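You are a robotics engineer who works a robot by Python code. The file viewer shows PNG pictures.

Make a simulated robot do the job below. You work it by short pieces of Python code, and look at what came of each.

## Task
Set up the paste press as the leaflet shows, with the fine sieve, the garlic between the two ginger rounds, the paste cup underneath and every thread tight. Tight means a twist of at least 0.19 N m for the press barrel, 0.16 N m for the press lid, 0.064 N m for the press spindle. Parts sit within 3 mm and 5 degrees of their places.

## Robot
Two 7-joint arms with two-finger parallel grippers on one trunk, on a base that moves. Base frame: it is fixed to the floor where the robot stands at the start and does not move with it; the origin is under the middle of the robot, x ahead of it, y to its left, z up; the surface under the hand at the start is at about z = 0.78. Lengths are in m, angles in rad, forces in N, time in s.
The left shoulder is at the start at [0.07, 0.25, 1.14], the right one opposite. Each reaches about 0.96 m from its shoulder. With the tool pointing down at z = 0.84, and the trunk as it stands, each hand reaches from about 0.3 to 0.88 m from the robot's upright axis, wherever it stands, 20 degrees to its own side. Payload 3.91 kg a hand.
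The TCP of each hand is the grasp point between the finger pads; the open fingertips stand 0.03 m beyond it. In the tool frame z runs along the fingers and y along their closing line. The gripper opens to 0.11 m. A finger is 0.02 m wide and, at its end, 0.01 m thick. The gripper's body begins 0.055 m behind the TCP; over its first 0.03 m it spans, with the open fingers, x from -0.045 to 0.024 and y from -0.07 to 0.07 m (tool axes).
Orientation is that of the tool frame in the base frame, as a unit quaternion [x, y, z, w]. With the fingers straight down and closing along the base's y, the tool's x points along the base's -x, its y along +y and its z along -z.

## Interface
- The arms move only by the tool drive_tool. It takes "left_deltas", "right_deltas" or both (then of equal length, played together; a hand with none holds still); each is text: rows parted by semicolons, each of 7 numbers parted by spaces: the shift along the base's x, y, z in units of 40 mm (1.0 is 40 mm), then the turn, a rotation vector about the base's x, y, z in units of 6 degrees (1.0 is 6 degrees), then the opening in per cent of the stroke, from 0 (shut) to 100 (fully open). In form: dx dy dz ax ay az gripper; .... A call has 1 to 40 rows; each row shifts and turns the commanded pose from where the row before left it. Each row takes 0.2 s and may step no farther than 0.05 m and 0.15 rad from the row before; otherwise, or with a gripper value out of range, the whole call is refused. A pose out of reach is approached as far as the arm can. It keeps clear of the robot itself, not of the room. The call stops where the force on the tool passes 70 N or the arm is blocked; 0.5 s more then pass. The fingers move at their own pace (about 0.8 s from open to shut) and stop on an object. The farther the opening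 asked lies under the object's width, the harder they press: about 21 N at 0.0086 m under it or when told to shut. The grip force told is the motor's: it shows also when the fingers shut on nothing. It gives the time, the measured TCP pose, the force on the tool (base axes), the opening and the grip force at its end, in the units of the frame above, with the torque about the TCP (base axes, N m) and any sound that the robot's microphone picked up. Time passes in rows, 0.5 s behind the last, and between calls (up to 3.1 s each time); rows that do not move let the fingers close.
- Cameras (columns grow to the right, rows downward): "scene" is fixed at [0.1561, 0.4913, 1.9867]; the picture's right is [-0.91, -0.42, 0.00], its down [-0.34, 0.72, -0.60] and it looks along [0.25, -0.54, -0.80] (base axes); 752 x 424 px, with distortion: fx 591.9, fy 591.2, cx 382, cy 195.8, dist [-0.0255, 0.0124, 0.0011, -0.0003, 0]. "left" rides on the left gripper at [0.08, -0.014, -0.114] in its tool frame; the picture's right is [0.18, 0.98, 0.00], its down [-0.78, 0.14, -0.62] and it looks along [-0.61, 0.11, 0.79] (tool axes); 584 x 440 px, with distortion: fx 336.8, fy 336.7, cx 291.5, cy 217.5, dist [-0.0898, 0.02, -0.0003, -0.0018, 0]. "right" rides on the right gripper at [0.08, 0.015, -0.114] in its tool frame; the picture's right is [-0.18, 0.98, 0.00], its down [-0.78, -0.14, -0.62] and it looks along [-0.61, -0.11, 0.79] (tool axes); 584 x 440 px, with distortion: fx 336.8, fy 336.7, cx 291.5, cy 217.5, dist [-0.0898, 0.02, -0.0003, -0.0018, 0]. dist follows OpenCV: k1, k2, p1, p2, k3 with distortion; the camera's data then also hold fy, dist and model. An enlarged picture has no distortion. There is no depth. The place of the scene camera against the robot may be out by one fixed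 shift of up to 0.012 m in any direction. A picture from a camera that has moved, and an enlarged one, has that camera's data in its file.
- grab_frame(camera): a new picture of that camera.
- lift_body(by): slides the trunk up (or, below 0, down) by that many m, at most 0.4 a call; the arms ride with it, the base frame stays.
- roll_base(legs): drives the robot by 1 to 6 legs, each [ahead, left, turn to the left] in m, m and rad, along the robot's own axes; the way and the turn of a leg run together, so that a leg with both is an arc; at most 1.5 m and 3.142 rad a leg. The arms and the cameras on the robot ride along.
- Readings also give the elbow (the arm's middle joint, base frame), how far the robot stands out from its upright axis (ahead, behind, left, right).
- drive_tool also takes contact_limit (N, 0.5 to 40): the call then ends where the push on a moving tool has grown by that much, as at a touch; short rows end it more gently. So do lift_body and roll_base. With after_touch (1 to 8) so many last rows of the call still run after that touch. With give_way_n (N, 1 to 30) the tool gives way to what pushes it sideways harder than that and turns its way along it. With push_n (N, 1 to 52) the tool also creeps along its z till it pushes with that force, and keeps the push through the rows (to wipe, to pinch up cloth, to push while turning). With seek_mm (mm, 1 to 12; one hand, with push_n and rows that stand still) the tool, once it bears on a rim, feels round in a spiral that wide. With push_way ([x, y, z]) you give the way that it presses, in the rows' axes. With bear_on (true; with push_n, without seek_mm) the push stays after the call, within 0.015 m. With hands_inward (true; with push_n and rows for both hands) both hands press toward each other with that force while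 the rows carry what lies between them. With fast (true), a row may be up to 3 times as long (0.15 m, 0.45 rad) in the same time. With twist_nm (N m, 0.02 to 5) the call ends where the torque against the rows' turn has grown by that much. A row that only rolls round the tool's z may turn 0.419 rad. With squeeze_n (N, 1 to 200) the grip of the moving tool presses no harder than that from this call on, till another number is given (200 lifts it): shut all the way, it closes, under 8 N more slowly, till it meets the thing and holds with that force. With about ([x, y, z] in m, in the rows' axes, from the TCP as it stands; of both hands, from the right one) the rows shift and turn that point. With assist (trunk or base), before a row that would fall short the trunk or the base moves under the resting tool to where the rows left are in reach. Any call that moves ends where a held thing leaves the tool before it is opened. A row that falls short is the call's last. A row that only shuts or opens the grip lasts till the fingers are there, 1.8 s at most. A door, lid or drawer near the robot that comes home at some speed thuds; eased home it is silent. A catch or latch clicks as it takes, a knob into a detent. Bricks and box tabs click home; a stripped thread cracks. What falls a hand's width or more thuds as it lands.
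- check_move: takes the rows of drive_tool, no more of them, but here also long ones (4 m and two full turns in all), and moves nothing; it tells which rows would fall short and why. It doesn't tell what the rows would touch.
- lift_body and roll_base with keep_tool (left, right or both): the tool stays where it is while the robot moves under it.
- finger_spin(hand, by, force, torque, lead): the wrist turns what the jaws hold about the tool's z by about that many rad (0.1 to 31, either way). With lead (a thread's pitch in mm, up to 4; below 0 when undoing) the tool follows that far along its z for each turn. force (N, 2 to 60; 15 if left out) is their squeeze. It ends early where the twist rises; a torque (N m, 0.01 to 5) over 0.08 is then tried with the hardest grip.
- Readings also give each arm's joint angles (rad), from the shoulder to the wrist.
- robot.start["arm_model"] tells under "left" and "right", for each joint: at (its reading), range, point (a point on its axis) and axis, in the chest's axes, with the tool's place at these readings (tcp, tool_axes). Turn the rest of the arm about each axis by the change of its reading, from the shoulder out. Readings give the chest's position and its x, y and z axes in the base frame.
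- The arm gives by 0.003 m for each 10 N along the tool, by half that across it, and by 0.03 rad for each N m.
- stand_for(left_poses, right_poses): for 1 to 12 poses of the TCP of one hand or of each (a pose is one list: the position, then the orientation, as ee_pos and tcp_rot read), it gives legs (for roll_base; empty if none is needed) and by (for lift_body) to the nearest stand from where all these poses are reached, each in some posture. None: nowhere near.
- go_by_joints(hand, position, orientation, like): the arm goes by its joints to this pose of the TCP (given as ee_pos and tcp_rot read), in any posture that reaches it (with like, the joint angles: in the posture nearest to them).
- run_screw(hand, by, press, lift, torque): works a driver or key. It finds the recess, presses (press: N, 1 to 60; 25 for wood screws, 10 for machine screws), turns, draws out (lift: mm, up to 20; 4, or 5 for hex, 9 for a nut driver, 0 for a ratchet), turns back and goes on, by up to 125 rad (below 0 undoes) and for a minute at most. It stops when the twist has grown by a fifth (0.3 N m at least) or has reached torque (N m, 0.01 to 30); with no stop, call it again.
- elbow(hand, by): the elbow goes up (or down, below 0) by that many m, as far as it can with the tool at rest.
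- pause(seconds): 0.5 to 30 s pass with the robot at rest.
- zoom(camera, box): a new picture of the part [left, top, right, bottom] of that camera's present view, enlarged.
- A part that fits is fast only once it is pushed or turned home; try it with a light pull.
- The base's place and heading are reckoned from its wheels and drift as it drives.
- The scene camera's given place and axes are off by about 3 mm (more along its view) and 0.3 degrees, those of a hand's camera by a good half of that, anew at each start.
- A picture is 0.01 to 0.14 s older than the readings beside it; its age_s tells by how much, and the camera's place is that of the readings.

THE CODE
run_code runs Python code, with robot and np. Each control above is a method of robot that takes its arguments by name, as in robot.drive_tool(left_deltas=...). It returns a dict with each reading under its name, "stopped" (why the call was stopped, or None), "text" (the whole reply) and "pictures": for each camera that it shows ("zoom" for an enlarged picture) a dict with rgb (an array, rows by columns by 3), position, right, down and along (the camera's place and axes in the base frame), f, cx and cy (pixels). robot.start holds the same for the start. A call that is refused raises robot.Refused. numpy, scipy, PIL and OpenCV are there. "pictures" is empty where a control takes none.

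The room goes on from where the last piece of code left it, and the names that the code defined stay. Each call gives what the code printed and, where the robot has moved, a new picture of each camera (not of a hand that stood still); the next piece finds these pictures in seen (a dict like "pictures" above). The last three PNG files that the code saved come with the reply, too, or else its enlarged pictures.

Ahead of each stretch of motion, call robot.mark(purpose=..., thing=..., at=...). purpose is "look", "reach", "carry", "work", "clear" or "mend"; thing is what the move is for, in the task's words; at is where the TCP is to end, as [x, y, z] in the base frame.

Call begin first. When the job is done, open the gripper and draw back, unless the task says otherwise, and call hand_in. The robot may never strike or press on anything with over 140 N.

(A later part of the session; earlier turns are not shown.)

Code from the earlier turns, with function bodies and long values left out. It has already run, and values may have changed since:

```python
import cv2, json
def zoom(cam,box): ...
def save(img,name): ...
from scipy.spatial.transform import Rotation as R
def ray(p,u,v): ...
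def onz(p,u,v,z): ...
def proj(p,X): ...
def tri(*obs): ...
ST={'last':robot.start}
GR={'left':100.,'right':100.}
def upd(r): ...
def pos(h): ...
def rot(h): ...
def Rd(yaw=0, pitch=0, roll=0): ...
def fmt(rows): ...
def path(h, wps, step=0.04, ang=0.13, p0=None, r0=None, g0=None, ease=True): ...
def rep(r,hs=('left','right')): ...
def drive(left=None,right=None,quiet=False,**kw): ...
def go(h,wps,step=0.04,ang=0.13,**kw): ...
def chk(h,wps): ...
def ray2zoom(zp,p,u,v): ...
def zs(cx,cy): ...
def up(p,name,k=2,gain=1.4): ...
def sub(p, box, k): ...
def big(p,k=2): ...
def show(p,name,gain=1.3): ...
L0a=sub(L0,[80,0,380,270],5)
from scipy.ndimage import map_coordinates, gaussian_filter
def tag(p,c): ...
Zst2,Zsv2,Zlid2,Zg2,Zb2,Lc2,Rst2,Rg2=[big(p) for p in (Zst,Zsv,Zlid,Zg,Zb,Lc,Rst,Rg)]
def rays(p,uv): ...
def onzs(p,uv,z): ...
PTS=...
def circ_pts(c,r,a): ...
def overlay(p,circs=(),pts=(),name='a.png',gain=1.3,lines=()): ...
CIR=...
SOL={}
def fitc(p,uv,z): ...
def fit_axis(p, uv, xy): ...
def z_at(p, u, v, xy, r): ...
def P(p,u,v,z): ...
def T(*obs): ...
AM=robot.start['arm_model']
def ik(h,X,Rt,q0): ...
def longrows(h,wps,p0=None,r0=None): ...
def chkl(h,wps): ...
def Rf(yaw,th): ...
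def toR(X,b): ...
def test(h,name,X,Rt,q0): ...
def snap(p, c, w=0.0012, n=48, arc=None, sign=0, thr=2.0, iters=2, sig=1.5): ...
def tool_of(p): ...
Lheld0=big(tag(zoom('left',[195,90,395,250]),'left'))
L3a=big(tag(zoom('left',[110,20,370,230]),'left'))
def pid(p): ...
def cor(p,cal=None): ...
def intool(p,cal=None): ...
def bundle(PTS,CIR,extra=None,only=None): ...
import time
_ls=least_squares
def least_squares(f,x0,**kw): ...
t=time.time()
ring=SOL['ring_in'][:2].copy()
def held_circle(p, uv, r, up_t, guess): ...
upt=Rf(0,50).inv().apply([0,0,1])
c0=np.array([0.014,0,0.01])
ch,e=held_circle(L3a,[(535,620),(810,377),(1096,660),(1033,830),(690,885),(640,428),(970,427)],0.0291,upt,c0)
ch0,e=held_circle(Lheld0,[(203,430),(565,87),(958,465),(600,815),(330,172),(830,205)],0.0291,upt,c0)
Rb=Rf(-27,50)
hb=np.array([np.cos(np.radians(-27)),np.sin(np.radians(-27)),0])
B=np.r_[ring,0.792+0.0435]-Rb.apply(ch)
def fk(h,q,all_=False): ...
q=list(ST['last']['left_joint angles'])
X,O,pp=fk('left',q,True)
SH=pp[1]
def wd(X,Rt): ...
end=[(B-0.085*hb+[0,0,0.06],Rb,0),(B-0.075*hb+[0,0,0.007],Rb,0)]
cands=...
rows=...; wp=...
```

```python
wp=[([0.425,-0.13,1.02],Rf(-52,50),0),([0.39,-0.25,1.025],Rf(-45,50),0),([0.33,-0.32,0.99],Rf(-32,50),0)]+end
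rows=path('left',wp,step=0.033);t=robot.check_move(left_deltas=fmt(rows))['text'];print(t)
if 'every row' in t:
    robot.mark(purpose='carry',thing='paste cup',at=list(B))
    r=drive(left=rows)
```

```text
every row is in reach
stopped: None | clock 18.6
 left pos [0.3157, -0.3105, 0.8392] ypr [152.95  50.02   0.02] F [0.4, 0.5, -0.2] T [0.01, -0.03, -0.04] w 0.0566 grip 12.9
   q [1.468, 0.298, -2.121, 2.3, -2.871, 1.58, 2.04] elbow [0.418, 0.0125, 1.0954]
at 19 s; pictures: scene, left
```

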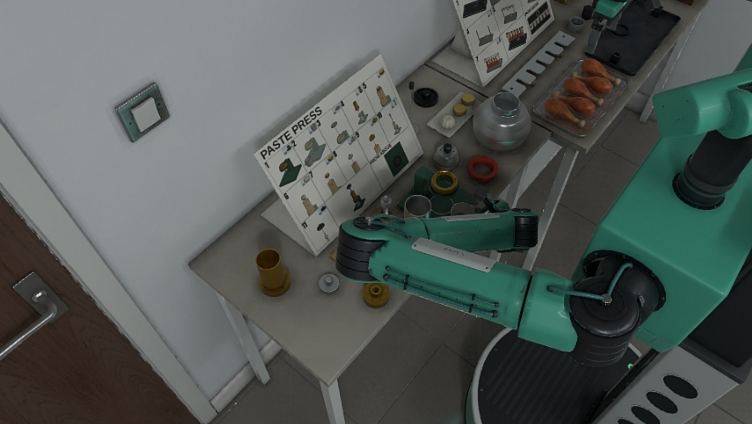

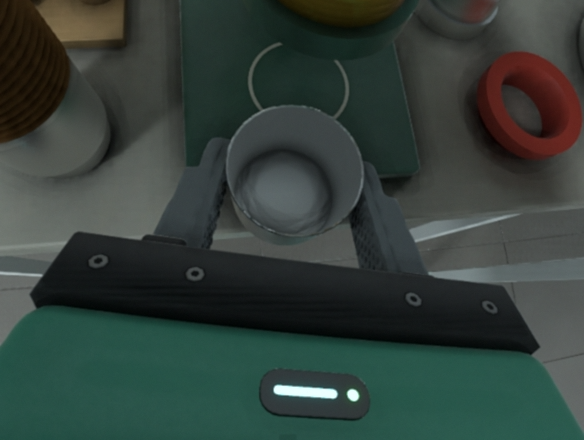

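```python
L4=big(tag(zoom('left',[160,0,440,250]),'left'))
wc=np.r_[ring,0.792,0.0299]
overlay(L4,[wc,np.r_[ring,0.864,0.036]],name='a.png',gain=1.6)
S4=big(tag(zs(455,205),'scene'));overlay(S4,[wc,SOL['ring_in'],SOL['tumb']],name='b.png',gain=1.6)
```

```text
at 19 s; pictures: a.png, b.png
```

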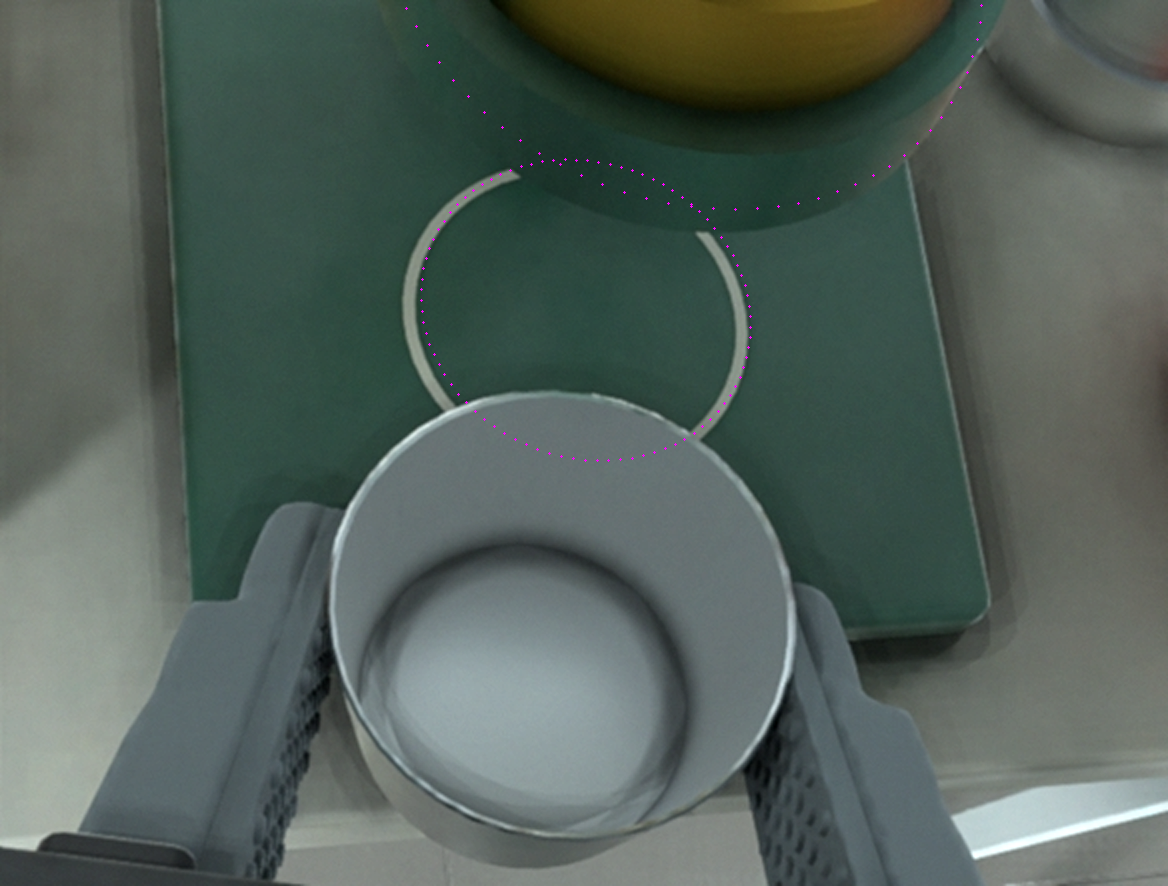

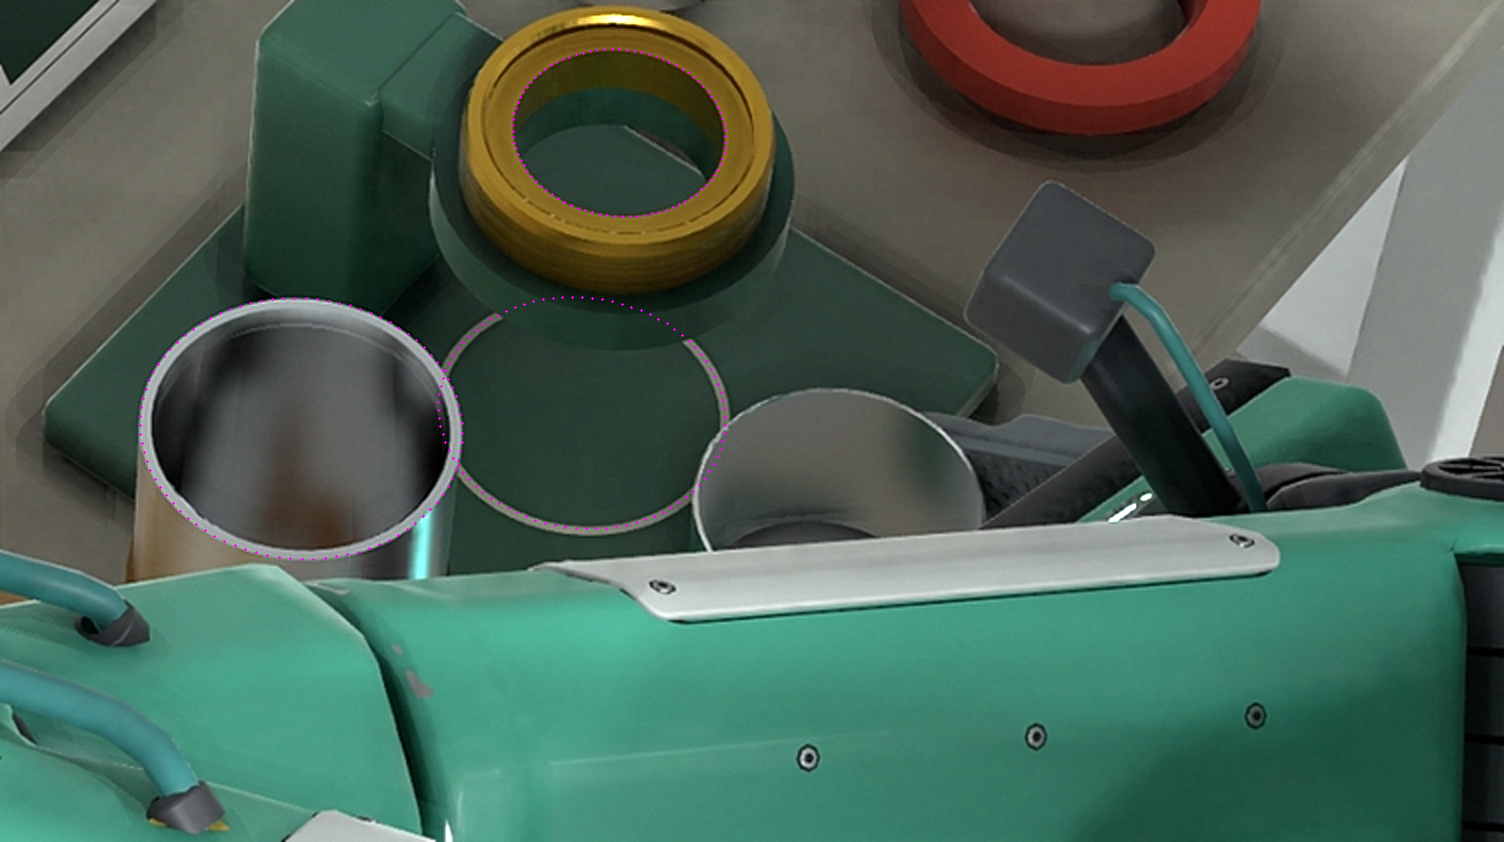

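```python
wuv=[(516,174),(450,210),(409,300),(447,407),(703,235),(741,325),(700,434)]
for z in (0.79,0.792,0.794): print(fitc(L4,wuv,z))
cuv=[(329,605),(555,391),(798,630),(570,840),(400,442),(720,452),(400,780),(745,768)]
for z in (0.838,0.841,0.844): print(fitc(L4,cuv,z))
ch,e=held_circle(L4,cuv,0.0291,rot('left').inv().apply([0,0,1]),c0);print(ch,e,pos('left')+rot('left').apply(ch))
print(fitc(S4,[(693,495),(832,388),(984,505),(740,415),(930,418)],0.842))
print(fitc(L4,[(525,178),(720,232),(905,158),(990,40),(385,30)],0.864))
print(tool_of(L4)[0],pos('left'))
```

```text
[ 0.3944 -0.3521  0.79    0.0305]
[ 0.3932 -0.3513  0.792   0.0301]
[ 0.3921 -0.3505  0.794   0.0298]
[ 0.3294 -0.3179  0.838   0.0299]
[ 0.3286 -0.317   0.841   0.0292]
[ 0.3277 -0.3162  0.844   0.0285]
[0.012  0.0003 0.0094] 0.0006198050287921676 [ 0.3288 -0.3175  0.8423]
[ 0.3302 -0.3186  0.842   0.0288]
[ 0.3951 -0.3525  0.864   0.0383]
[ 0.3153 -0.3099  0.8383] [ 0.3157 -0.3105  0.8392]
at 19 s; pictures: none, as the robot has not moved
```

```python
def rel(h,d,n,g=None,rv=(0,0,0)):
    g=GR[h] if g is None else g
    return [list(np.array(d)/n/0.04)+list(np.array(rv)/n/6)+[g] for _ in range(n)]
d=np.array([0.0647,-0.0342,-0.002])
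rows=rel('left',d*0.15,1)+rel('left',d*0.7,3)+rel('left',d*0.15,2)
print(robot.check_move(left_deltas=fmt(rows))['text'])
r=drive(left=rows)
r=drive(left=rel('left',[0,0,-0.007],5),contact_limit=3)
```

```text
every row is in reach
stopped: None | clock 20.5
 left pos [0.3814, -0.3469, 0.8366] ypr [152.79  50.01  -0.06] F [0.1, 0.5, -0.3] T [0.0, 0.03, -0.02] w 0.0566 grip 13.3
   q [1.511, 0.314, -2.066, 2.136, -2.8, 1.4, 1.944] elbow [0.4179, 0.0145, 1.1102]
stopped: stopped in row 5 (left hand): the force on the tool changed by as much as was asked; the commanded pose now lies on the row's line, as far along as the tool got | clock 21.9
 left pos [0.3804, -0.3454, 0.8332] ypr [152.95  50.02   0.02] F [-0.9, -0.4, 0.4] T [0.0, -0.01, 0.0] w 0.0566 grip 13.5
   q [1.503, 0.312, -2.068, 2.133, -2.808, 1.401, 1.946] elbow [0.4175, 0.0163, 1.1052]
at 22 s; pictures: scene, left
```

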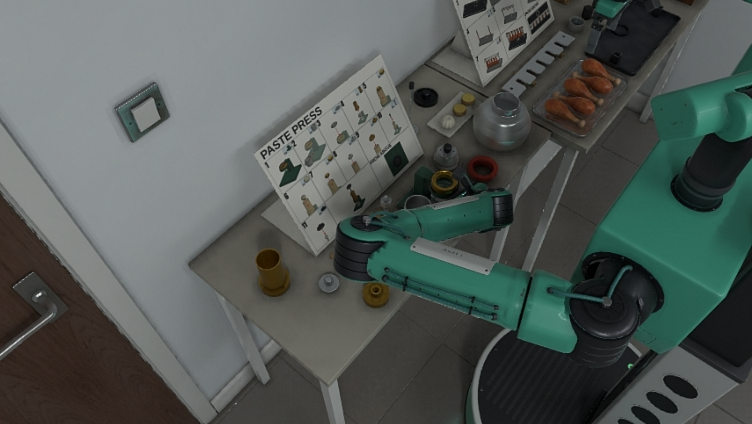

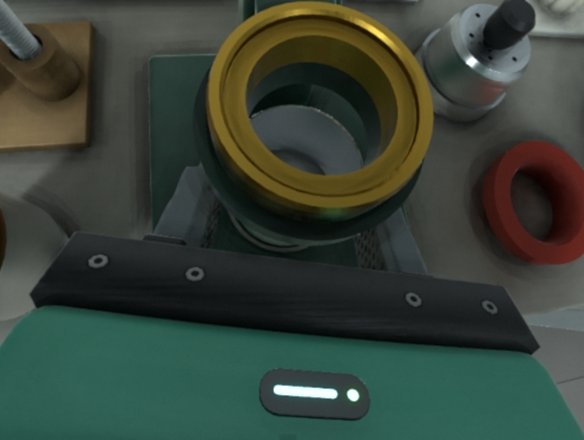

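```python
L5=big(tag(zoom('left',[150,0,470,270]),'left'));L5b=big(tag(zoom('left',[215,170,365,275]),'left'))
S5=big(tag(zs(445,195),'scene'))
show(L5,'a.png',1.6);show(L5b,'b.png',2.2);show(S5,'c.png',1.6)
```

```text
at 22 s; pictures: a.png, b.png, c.png
```

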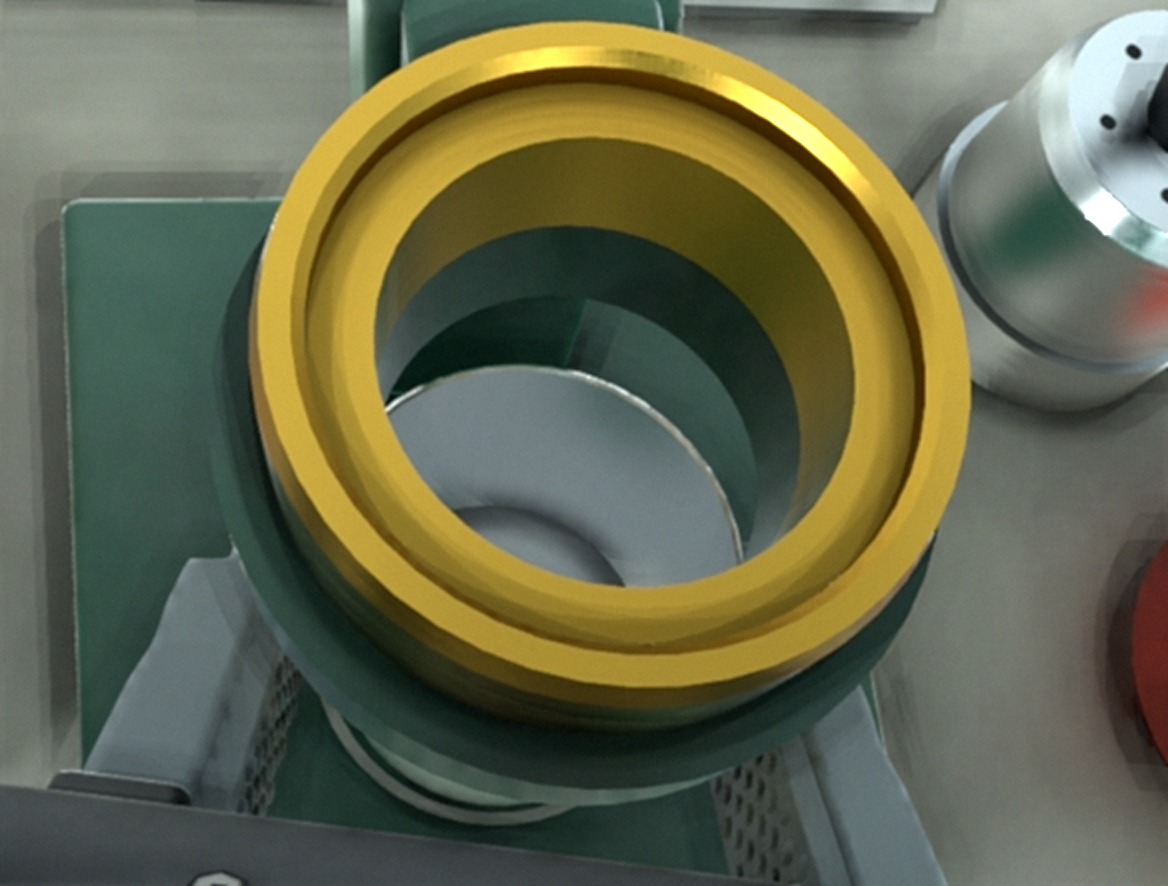

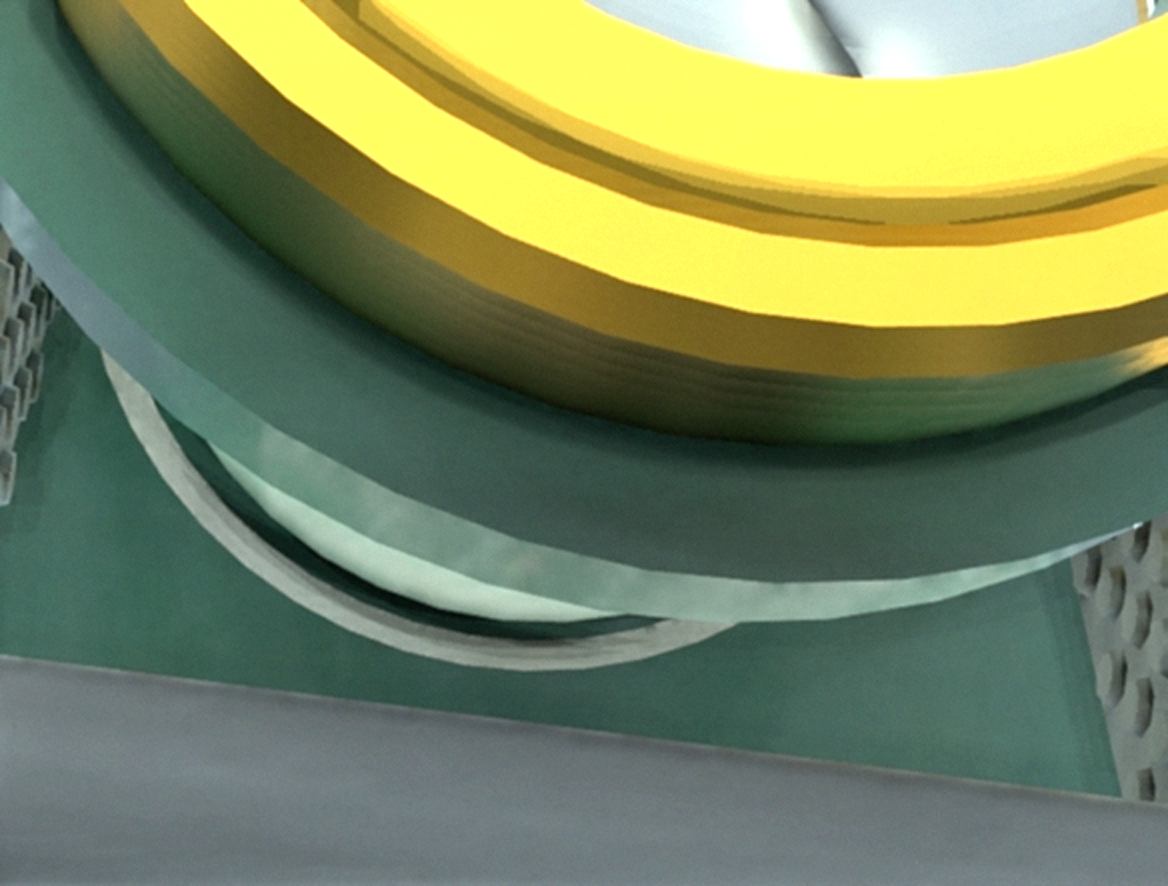

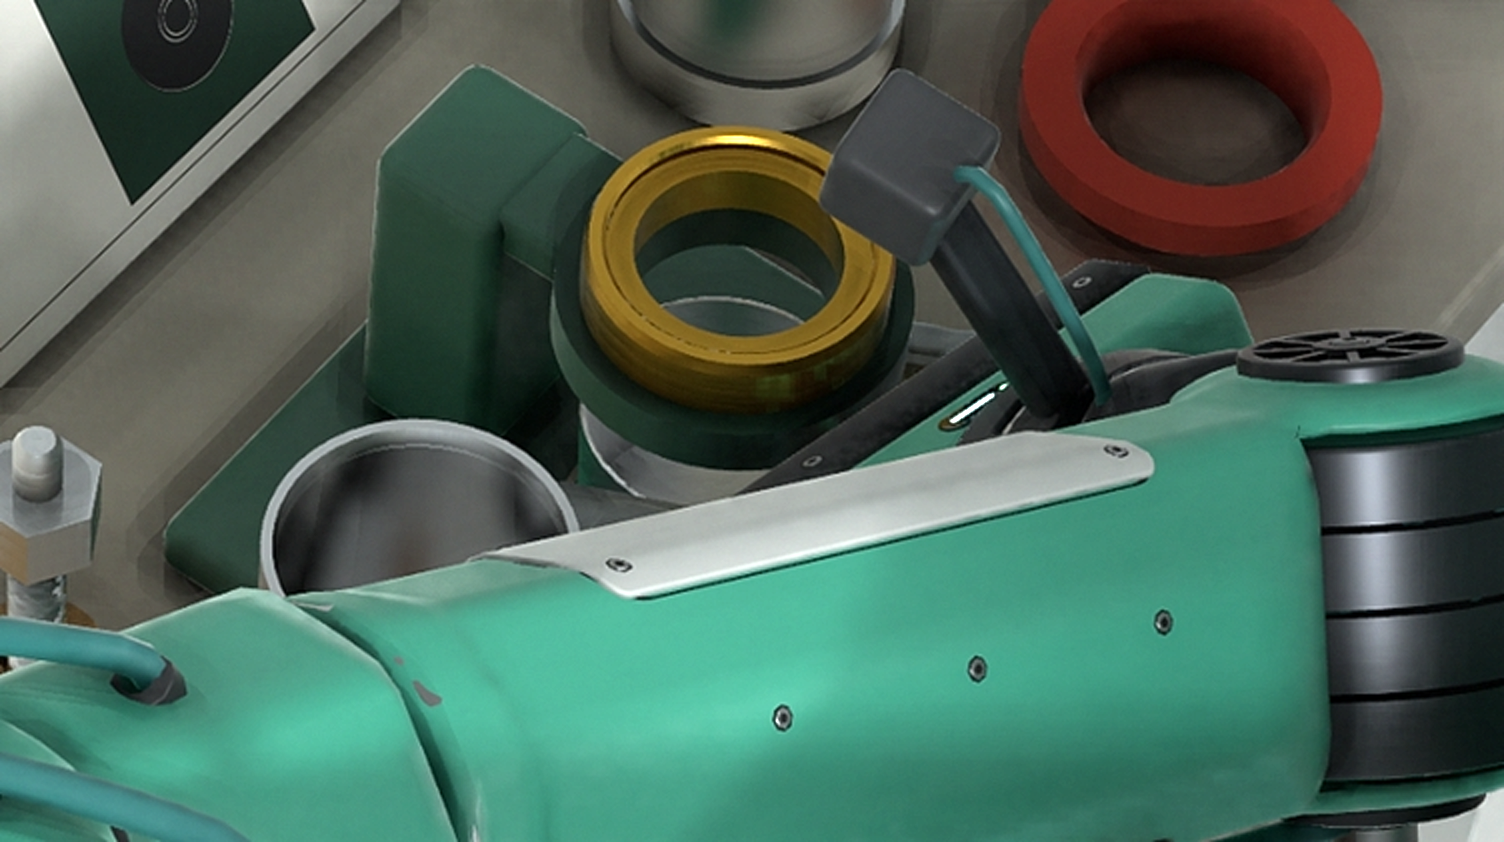

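```python
rin5,c=snap(L5,fitc(L5,[(375,335),(595,137),(855,390),(650,587)],0.8865),w=0.0006);print(c,len(rin5))
rinS,c=snap(Zst2,SOL['ring_in'],w=0.0008);print(c,len(rinS))
CIR['ring_in']=[(Zst2,rinS),CIR['ring_in'][1],CIR['ring_in'][2],(L5,rin5)]
CIR['white']=[(Zst2,[(680,377),(626,430),(640,526),(772,592),(905,480),(868,402)]),(Rst2,[(336,2),(309,110),(340,200),(414,234),(612,50),(570,145)]),(L4,wuv),(L5b,[(122,365),(210,500),(350,603),(530,655),(690,630)])]
SOL['white']=np.r_[ring,0.792,0.03]
bundle(PTS,CIR,extra=lambda s,c:(s['white'][:2]-s['ring_in'][:2])/0.0002,only=['ring_in','white','fine','pist','barrel_top','sp_top'])
ring=SOL['ring_in'][:2].copy()
print('cup rim L5',fitc(L5,[(388,407),(450,375),(520,364),(600,379),(690,442),(743,550)],0.836))
print('cup foot',fit_axis(L5b,[(218,455),(330,558),(470,613),(600,616)],ring))
print('cup rim S',fitc(S5,[(662,308),(722,296),(805,316),(581,405),(600,462),(636,496)],0.836))
print('ring top outer',fit_axis(L5,[(257,330),(590,22),(969,390),(660,687)],ring))
print('ring top inner',fit_axis(L5,[(291,330),(585,46),(936,390),(655,655)],ring))
print('seat edge',fit_axis(L5,[(590,83),(915,390),(450,112),(800,175)],ring))
print(pos('left')+rot('left').apply(ch))
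```

```text
[ 0.3935 -0.3535  0.8865  0.0214] 48
[ 0.3949 -0.3537  0.8862  0.021 ] 47
scene [-7.4  3.7 -7. ] [-0.01  0.05  0.23]
left [ 0.  -0.7  2.1] [0.07 0.02 0.14]
right [ 1.2 -0.6  1.5] [ 0.12 -0.04  0.05]
ep [-0.9 -5.1  0.2] [-0.04  0.03 -0.18]
('left', array([ 0.2898, -0.2807,  0.9729])) [ 0.7 -0.4 -0.1] [0.05 0.08 0.03]
('left', array([ 0.3535, -0.3166,  0.9687])) [-0.5 -0.1  0.5] [-0.   -0.07  0.  ]
('left', array([ 0.416 , -0.0891,  1.2164])) [-0.3 -0.  -0.4] [ 0.04 -0.02 -0.03]
('left', array([ 0.4306, -0.0424,  1.0943])) [ 0.   0.7 -0.1] [-0.09 -0.01  0.08]
('left', array([0.5493, 0.1172, 1.1949])) [-0.2 -0.4  0.3] [ 0.03  0.02 -0.02]
('left', array([0.7526, 0.1211, 1.0047])) [-0.3 -0.2 -0.1] [ 0.03 -0.03 -0.01]
('right', array([ 0.0944, -0.7945,  1.1821])) [-0.   0.1  0. ] [-0.02 -0.01  0.02]
('right', array([ 0.3387, -0.5081,  1.1818])) [ 0.5  0.1 -0.3] [0.05 0.02 0.01]
sp_top [ 0.5009 -0.2524  0.8854] [0.29, 0.39, 0.43, 0.37]
pist [ 0.5465 -0.0397  0.8052] [0.1, 0.07, 0.04]
fine [ 0.5332 -0.1268  0.8023] [0.54, 0.48]
barrel_top [0.6626 0.0076 0.8847 0.0273] [0.17, 0.44, 0.28]
ring_in [ 0.3936 -0.3529  0.8862  0.0211] [0.14, 0.49, 0.27, 0.15]
white [ 0.3935 -0.3527  0.7921  0.0301] [0.35, 0.27, 0.12, 0.26]
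cup rim L5 [ 0.3924 -0.3525  0.836   0.0291]
cup foot (array([0.7908, 0.0278]), np.float64(0.0002))
cup rim S [ 0.3912 -0.3524  0.836   0.0298]
ring top outer (array([0.8891, 0.0304]), np.float64(0.0001))
ring top inner (array([0.8891, 0.0277]), np.float64(0.0005))
seat edge (array([0.8847, 0.0278]), np.float64(0.0005))
[ 0.3935 -0.3524  0.8363]
at 22 s; pictures: none, as the robot has not moved
```

```python
p=pos('left');r0=rot('left');sv=SOL['fine']
open_rows=[[0]*6+[66]]
wp1=[(p-0.066*hb+[0,0,0.004],r0,66),(p-0.075*hb+[0,0,0.06],Rd(148,-42),66)]
wp2=[([0.335,-0.31,0.99],Rd(130,-22),64),([0.42,-0.22,1.025],Rd(100,-5),62),([0.515,-0.14,0.985],Rd(76),62),([sv[0],sv[1],0.885],Rd(76),62)]
rows1=open_rows+path('left',wp1,step=0.03,g0=66)
rows2=path('left',wp2,p0=wp1[-1][0],r0=wp1[-1][1],g0=66)
rows=open_rows+path('left',wp1+wp2,step=0.036,g0=66)
t=robot.check_move(left_deltas=fmt(rows))['text'];print(len(rows),t)
if 'every row' in t:
    robot.mark(purpose='clear',thing='paste cup',at=list(wp1[0][0]))
    r=drive(left=open_rows+path('left',wp1[:1],step=0.025,g0=66))
    robot.mark(purpose='reach',thing='fine sieve',at=[sv[0],sv[1],0.828])
    r=go('left',wp1[1:]+wp2)
```

```text
21 every row is in reach
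stopped: None | clock 23.6
 left pos [0.322, -0.3174, 0.8367] ypr [152.81  49.91  -0.02] F [-0.1, 1.0, 0.0] T [0.0, -0.01, 0.02] w 0.0725 grip 0.1
   q [1.456, 0.309, -2.091, 2.286, -2.866, 1.569, 2.005] elbow [0.4167, 0.0169, 1.0891]
stopped: None | clock 27.5
 left pos [0.5328, -0.1261, 0.8857] ypr [76.03  0.27  0.21] F [0.2, 0.4, 1.3] T [0.03, 0.02, -0.01] w 0.0685 grip 0.0
   q [1.696, 0.791, -1.908, 1.731, -1.518, 1.309, -0.648] elbow [0.3698, 0.1988, 1.1701]
at 28 s; pictures: scene, left
```

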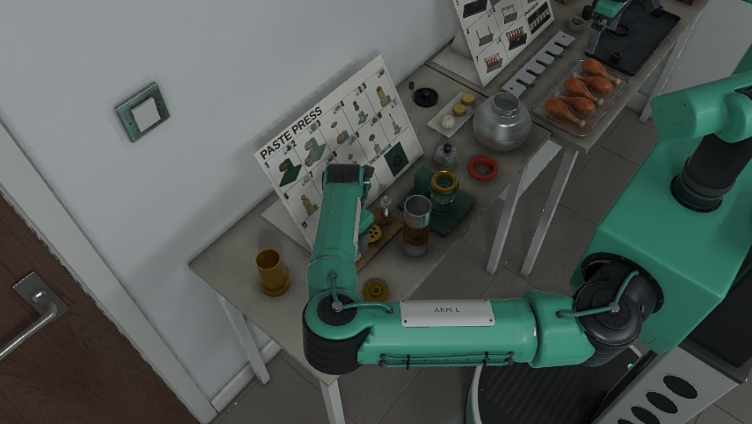

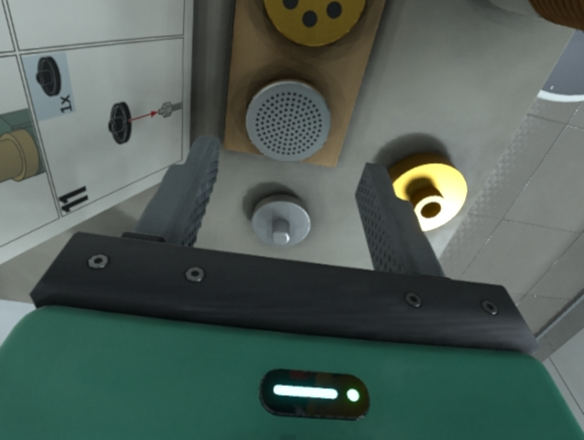

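```python
L6=big(tag(zoom('left',[215,55,375,175]),'left'));L6b=big(tag(zoom('left',[235,125,485,260]),'left'));S6=big(tag(zs(445,195),'scene'))
overlay(L6,[np.r_[sv,0.0258]],name='a.png');overlay(L6b,pts=[SOL['pist']],name='b.png',gain=1.0)
overlay(S6,[np.r_[ring,0.8355,0.0291],SOL['white'],SOL['ring_in']],name='c.png',gain=1.6)
```

```text
at 28 s; pictures: a.png, b.png, c.png
```

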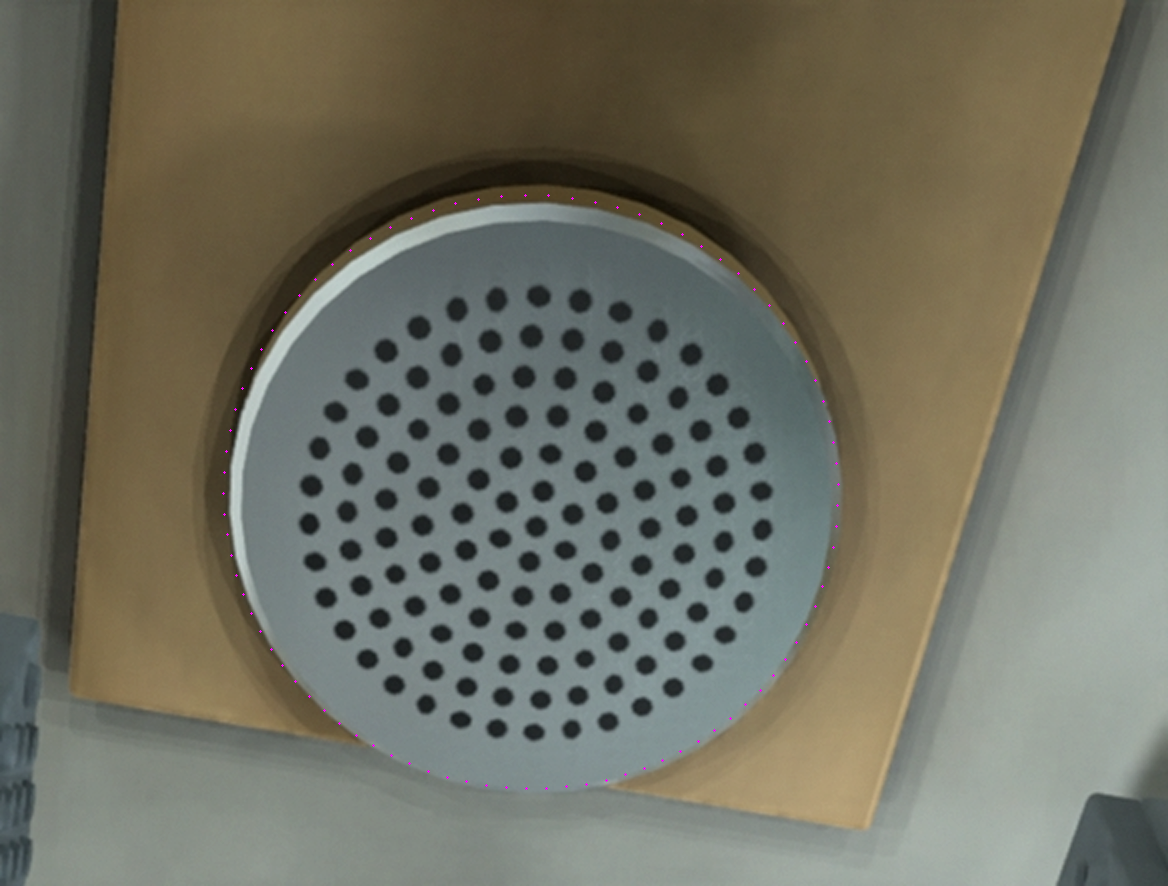

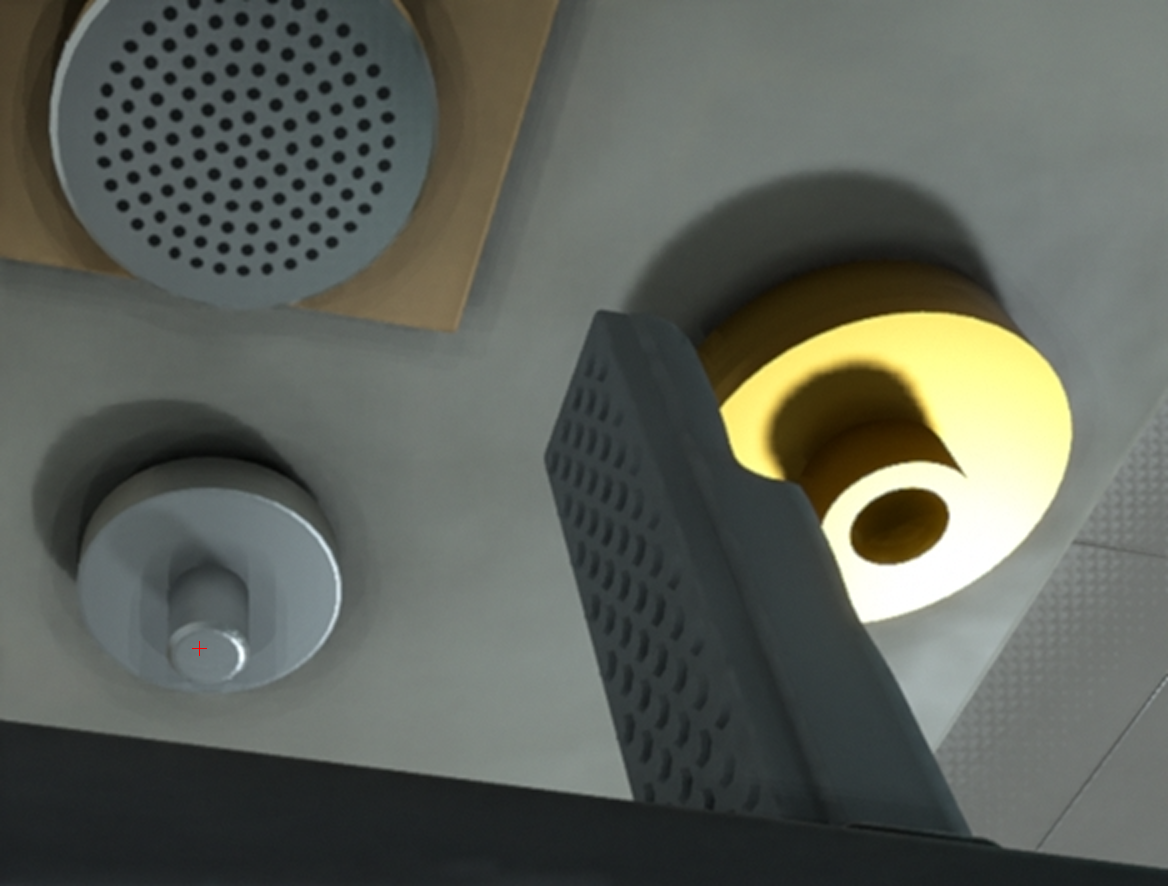

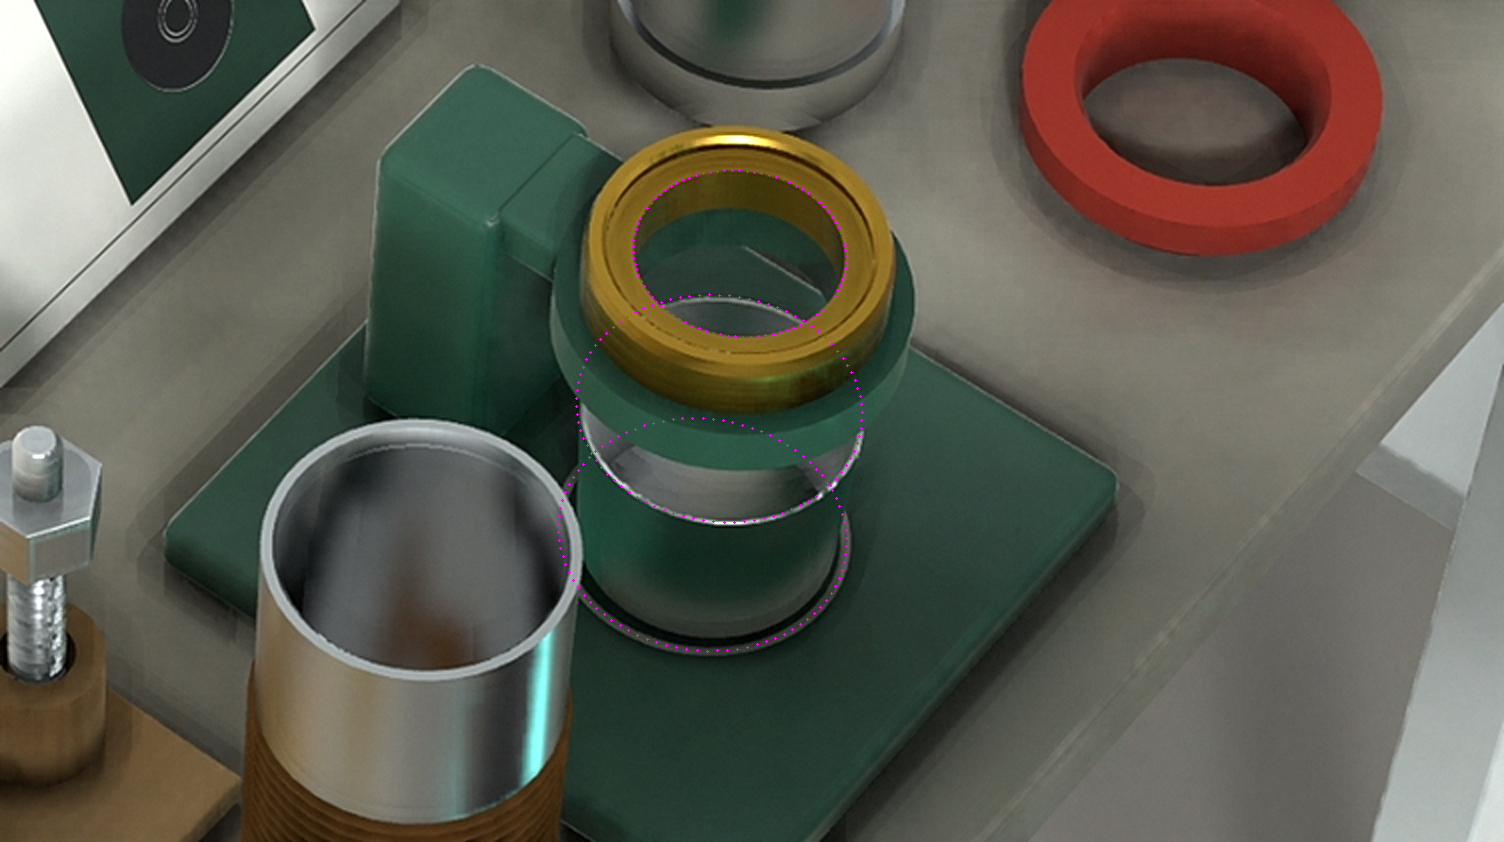

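```python
def holes(p,c,zz,rmin,rmax,thr):
    g=gaussian_filter(p['rgb'].mean(2),1);bg=gaussian_filter(g,14)
    n,lab,st,cen=cv2.connectedComponentsWithStats((g<thr*bg).astype(np.uint8))
    cen=cen[1:][(st[1:,4]>15)&(st[1:,4]<900)];X=onzs(cor(p),cen,zz);rr=np.linalg.norm(X[:,:2]-c[:2],axis=1)
    return cen[(rr>rmin)&(rr<rmax)]
h1=holes(L6,sv,0.8023,0.0178,0.0215,0.65);h2=holes(Zsv2,sv,0.8023,0.0178,0.0215,0.65);print(len(h1),len(h2),fitc(L6,h1,0.8023),fitc(Zsv2,h2,0.8023))
CIR['sv_holes']=[(L6,h1),(Zsv2,h2)];SOL['sv_holes']=np.r_[sv,0.0195]
PTS.pop('fine');PTS['bA'].append((L6,868,828));PTS['bB'].append((L6,70,697));PTS['pist'].append((L6b,208,655))
CIR['lid_top']=[(Zlid2,[(956,512),(1120,365),(1281,510),(1118,657)]),(L6b,[(722,410),(925,311),(1072,425),(865,623),(1010,550)]),(L0a,[(1050,10),(1190,143),(1332,10)])];SOL['lid_top']=np.array([0.437,-0.06,0.797,0.0305])
CIR['lid_hole']=[(Zlid2,[(1077,477),(1118,441),(1159,477),(1118,513)]),(L6b,[(850,535),(912,488),(949,517),(888,565)])];SOL['lid_hole']=np.array([0.437,-0.06,0.81,0.0075])
CIR['pist_disc']=[(Zlid2,[(431,400),(555,288),(675,392),(550,503)]),(L6b,[(78,590),(210,487),(342,590),(215,694)])];SOL['pist_disc']=np.array([0.546,-0.04,0.79,0.023])
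EX=lambda s,c:np.r_[(s['white'][:2]-s['ring_in'][:2]),s['lid_top'][:2]-s['lid_hole'][:2],s['pist'][:2]-s['pist_disc'][:2]]/0.0002
bundle(PTS,CIR,extra=EX,only=['ring_in','white','sv_holes','pist','pist_disc','lid_top','lid_hole','barrel_top','sp_top','bA','bB'])
sv=SOL['sv_holes'][:3].copy();ring=SOL['ring_in'][:2].copy()
print('top flat',fit_axis(L6,[(242,505),(540,221),(320,310),(690,252)],sv))
print('chamfer foot',fit_axis(L6,[(229,505),(540,203),(310,295),(841,490)],sv))
print('side bottom',z_at(L6,540,185,sv,0.0256),z_at(L6,540,203,sv,0.0256),z_at(Zsv2,612,794,sv,0.0256))
print('lid bottom',z_at(Zlid2,1118,697,SOL['lid_top'],SOL['lid_top'][3]),z_at(L6b,890,261,SOL['lid_top'],SOL['lid_top'][3]),'pist bottom',z_at(L6b,205,457,SOL['pist_disc'],SOL['pist_disc'][3]))
print(tool_of(L6)[0],pos('left'))
```

```text
36 36 [ 0.5329 -0.1258  0.8023  0.0191] [ 0.5338 -0.1269  0.8023  0.0192]
scene [-7.3  4.5 -7.1] [0.01 0.05 0.16]
left [-0.1 -0.6  1.6] [0.06 0.05 0.14]
right [ 1.3 -0.5  1.6] [ 0.13 -0.04  0.06]
ep [-1.4 -4.7  0.3] [-0.04  0.03 -0.1 ]
('left', array([ 0.2898, -0.2807,  0.9729])) [ 0.6 -0.4 -0.1] [0.04 0.07 0.02]
('left', array([ 0.3535, -0.3166,  0.9687])) [-0.6 -0.1  0.5] [-0.01 -0.07  0.  ]
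('left', array([ 0.416 , -0.0891,  1.2164])) [-0.3  0.  -0.4] [ 0.03 -0.01 -0.04]
('left', array([ 0.4306, -0.0424,  1.0943])) [ 0.   1.  -0.1] [-0.11 -0.02  0.04]
('left', array([ 0.5271, -0.2059,  0.9989])) [-0.3 -0.2 -0.2] [ 0.02 -0.01  0.04]
('left', array([0.5493, 0.1172, 1.1949])) [-0.1 -0.3  0.4] [ 0.03  0.02 -0.02]
('left', array([0.7526, 0.1211, 1.0047])) [-0.1 -0.3 -0.2] [ 0.03 -0.01 -0.  ]
('right', array([ 0.0944, -0.7945,  1.1821])) [-0.   0.1  0. ] [-0.02 -0.01  0.01]
('right', array([ 0.3387, -0.5081,  1.1818])) [ 0.5  0.1 -0.3] [0.05 0.02 0.02]
sp_top [ 0.5005 -0.252   0.8857] [0.21, 0.29, 0.42, 0.26]
bA [ 0.5025 -0.0858  0.7857] [0.33, 0.44, 0.19]
bB [ 0.579  -0.1057  0.786 ] [0.16, 0.28, 0.35, 0.48]
pist [ 0.5455 -0.039   0.8062] [0.08, 0.23, 0.29, 0.13]
barrel_top [0.6617 0.0083 0.8854 0.0273] [0.16, 0.43, 0.27]
ring_in [ 0.3935 -0.3526  0.8865  0.0211] [0.17, 0.5, 0.25, 0.15]
white [ 0.3933 -0.3524  0.7925  0.03  ] [0.35, 0.26, 0.11, 0.27]
sv_holes [ 0.5332 -0.1263  0.8028  0.0192] [0.06, 0.07]
lid_top [ 0.4363 -0.0596  0.7956  0.0305] [0.09, 0.32, 0.3]
lid_hole [ 0.4363 -0.0596  0.8083  0.0075] [0.12, 0.08]
pist_disc [ 0.5455 -0.0389  0.7903  0.0231] [0.09, 0.12]
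top flat (array([0.8015, 0.0248]), np.float64(0.0005))
chamfer foot (array([0.8015, 0.0259]), np.float64(0.0001))
side bottom 0.7954273063040127 0.8004911343994986 0.7961801375568003
lid bottom 0.7792127748362558 0.7790089998557619 pist bottom 0.781254068808338
[ 0.5318 -0.1253  0.8845] [ 0.5328 -0.1261  0.8857]
at 28 s; pictures: none, as the robot has not moved
```

```python
def est(h,p=None):
    # best guess of the TCP: mean of the reading and the camera's pose
    p=p or tag(seen[h],h)
    return (tool_of(p)[0]+pos(h))/2
def desc(h,d,g=None,fr=(0.2,0.35,0.28,0.12,0.05),rv=(0,0,0)):
    rows=[]
    for f in fr: rows+=rel(h,np.array(d)*f,1,g,np.array(rv)*f)
    return rows
tgt=np.r_[sv[:2],0.8273];d=tgt-est('left',L6);print(d)
robot.mark(purpose='reach',thing='fine sieve',at=list(tgt))
r=drive(left=desc('left',d,58)+[[0]*6+[58]]+[[0]*6+[0]],squeeze_n=14)
```

```text
[ 0.0009 -0.0007 -0.0578]
stopped: None | clock 29.7
 left pos [0.5342, -0.1267, 0.827] ypr [75.94  0.29  0.37] F [-0.1, -0.7, -1.2] T [-0.02, 0.0, 0.0] w 0.0516 grip 12.1
   q [1.6, 0.768, -1.93, 1.689, -1.583, 1.229, -0.649] elbow [0.381, 0.188, 1.1422]
at 30 s; pictures: scene, left
```

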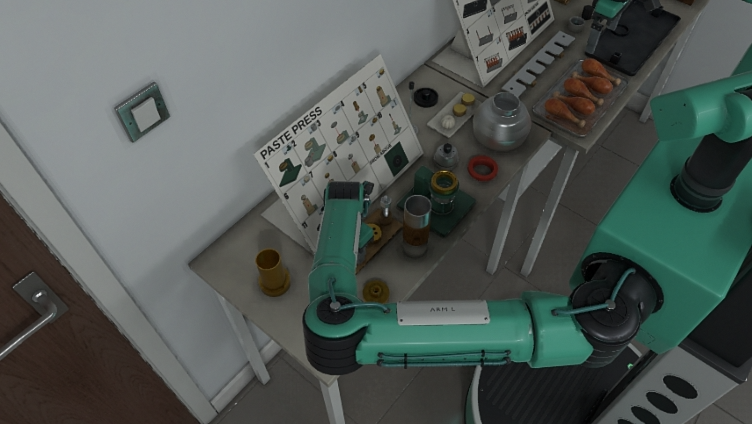

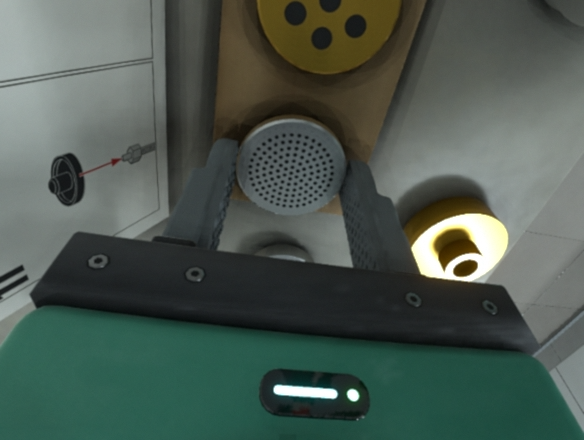

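```python
L7=big(tag(zoom('left',[215,105,375,225]),'left'))
robot.mark(purpose='carry',thing='fine sieve',at=[ring[0],ring[1],0.9195])
r=go('left',[([0.532,-0.13,0.92],Rd(76),0),([0.485,-0.205,1.0],Rd(76),0),([0.41,-0.33,1.0],Rd(76),0),([ring[0],ring[1],0.975],Rd(76),0),([ring[0],ring[1],0.945],Rd(76),0,0.02)],step=0.038)
L8=big(tag(zoom('left',[195,60,395,225]),'left'))
overlay(L8,[np.r_[ring,0.8893,0.0304],np.r_[ring,0.8893,0.0277],SOL['ring_in']],name='a.png')
```

```text
stopped: None | clock 32.8
 left pos [0.3937, -0.354, 0.9451] ypr [76.03 -0.09 -0.07] F [-0.2, -0.6, -1.5] T [-0.02, 0.01, 0.01] w 0.0516 grip 12.1
   q [1.768, 0.305, -1.81, 1.789, -1.426, 1.356, -0.122] elbow [0.4129, 0.014, 1.213]
at 33 s; pictures: scene, left, a.png
```

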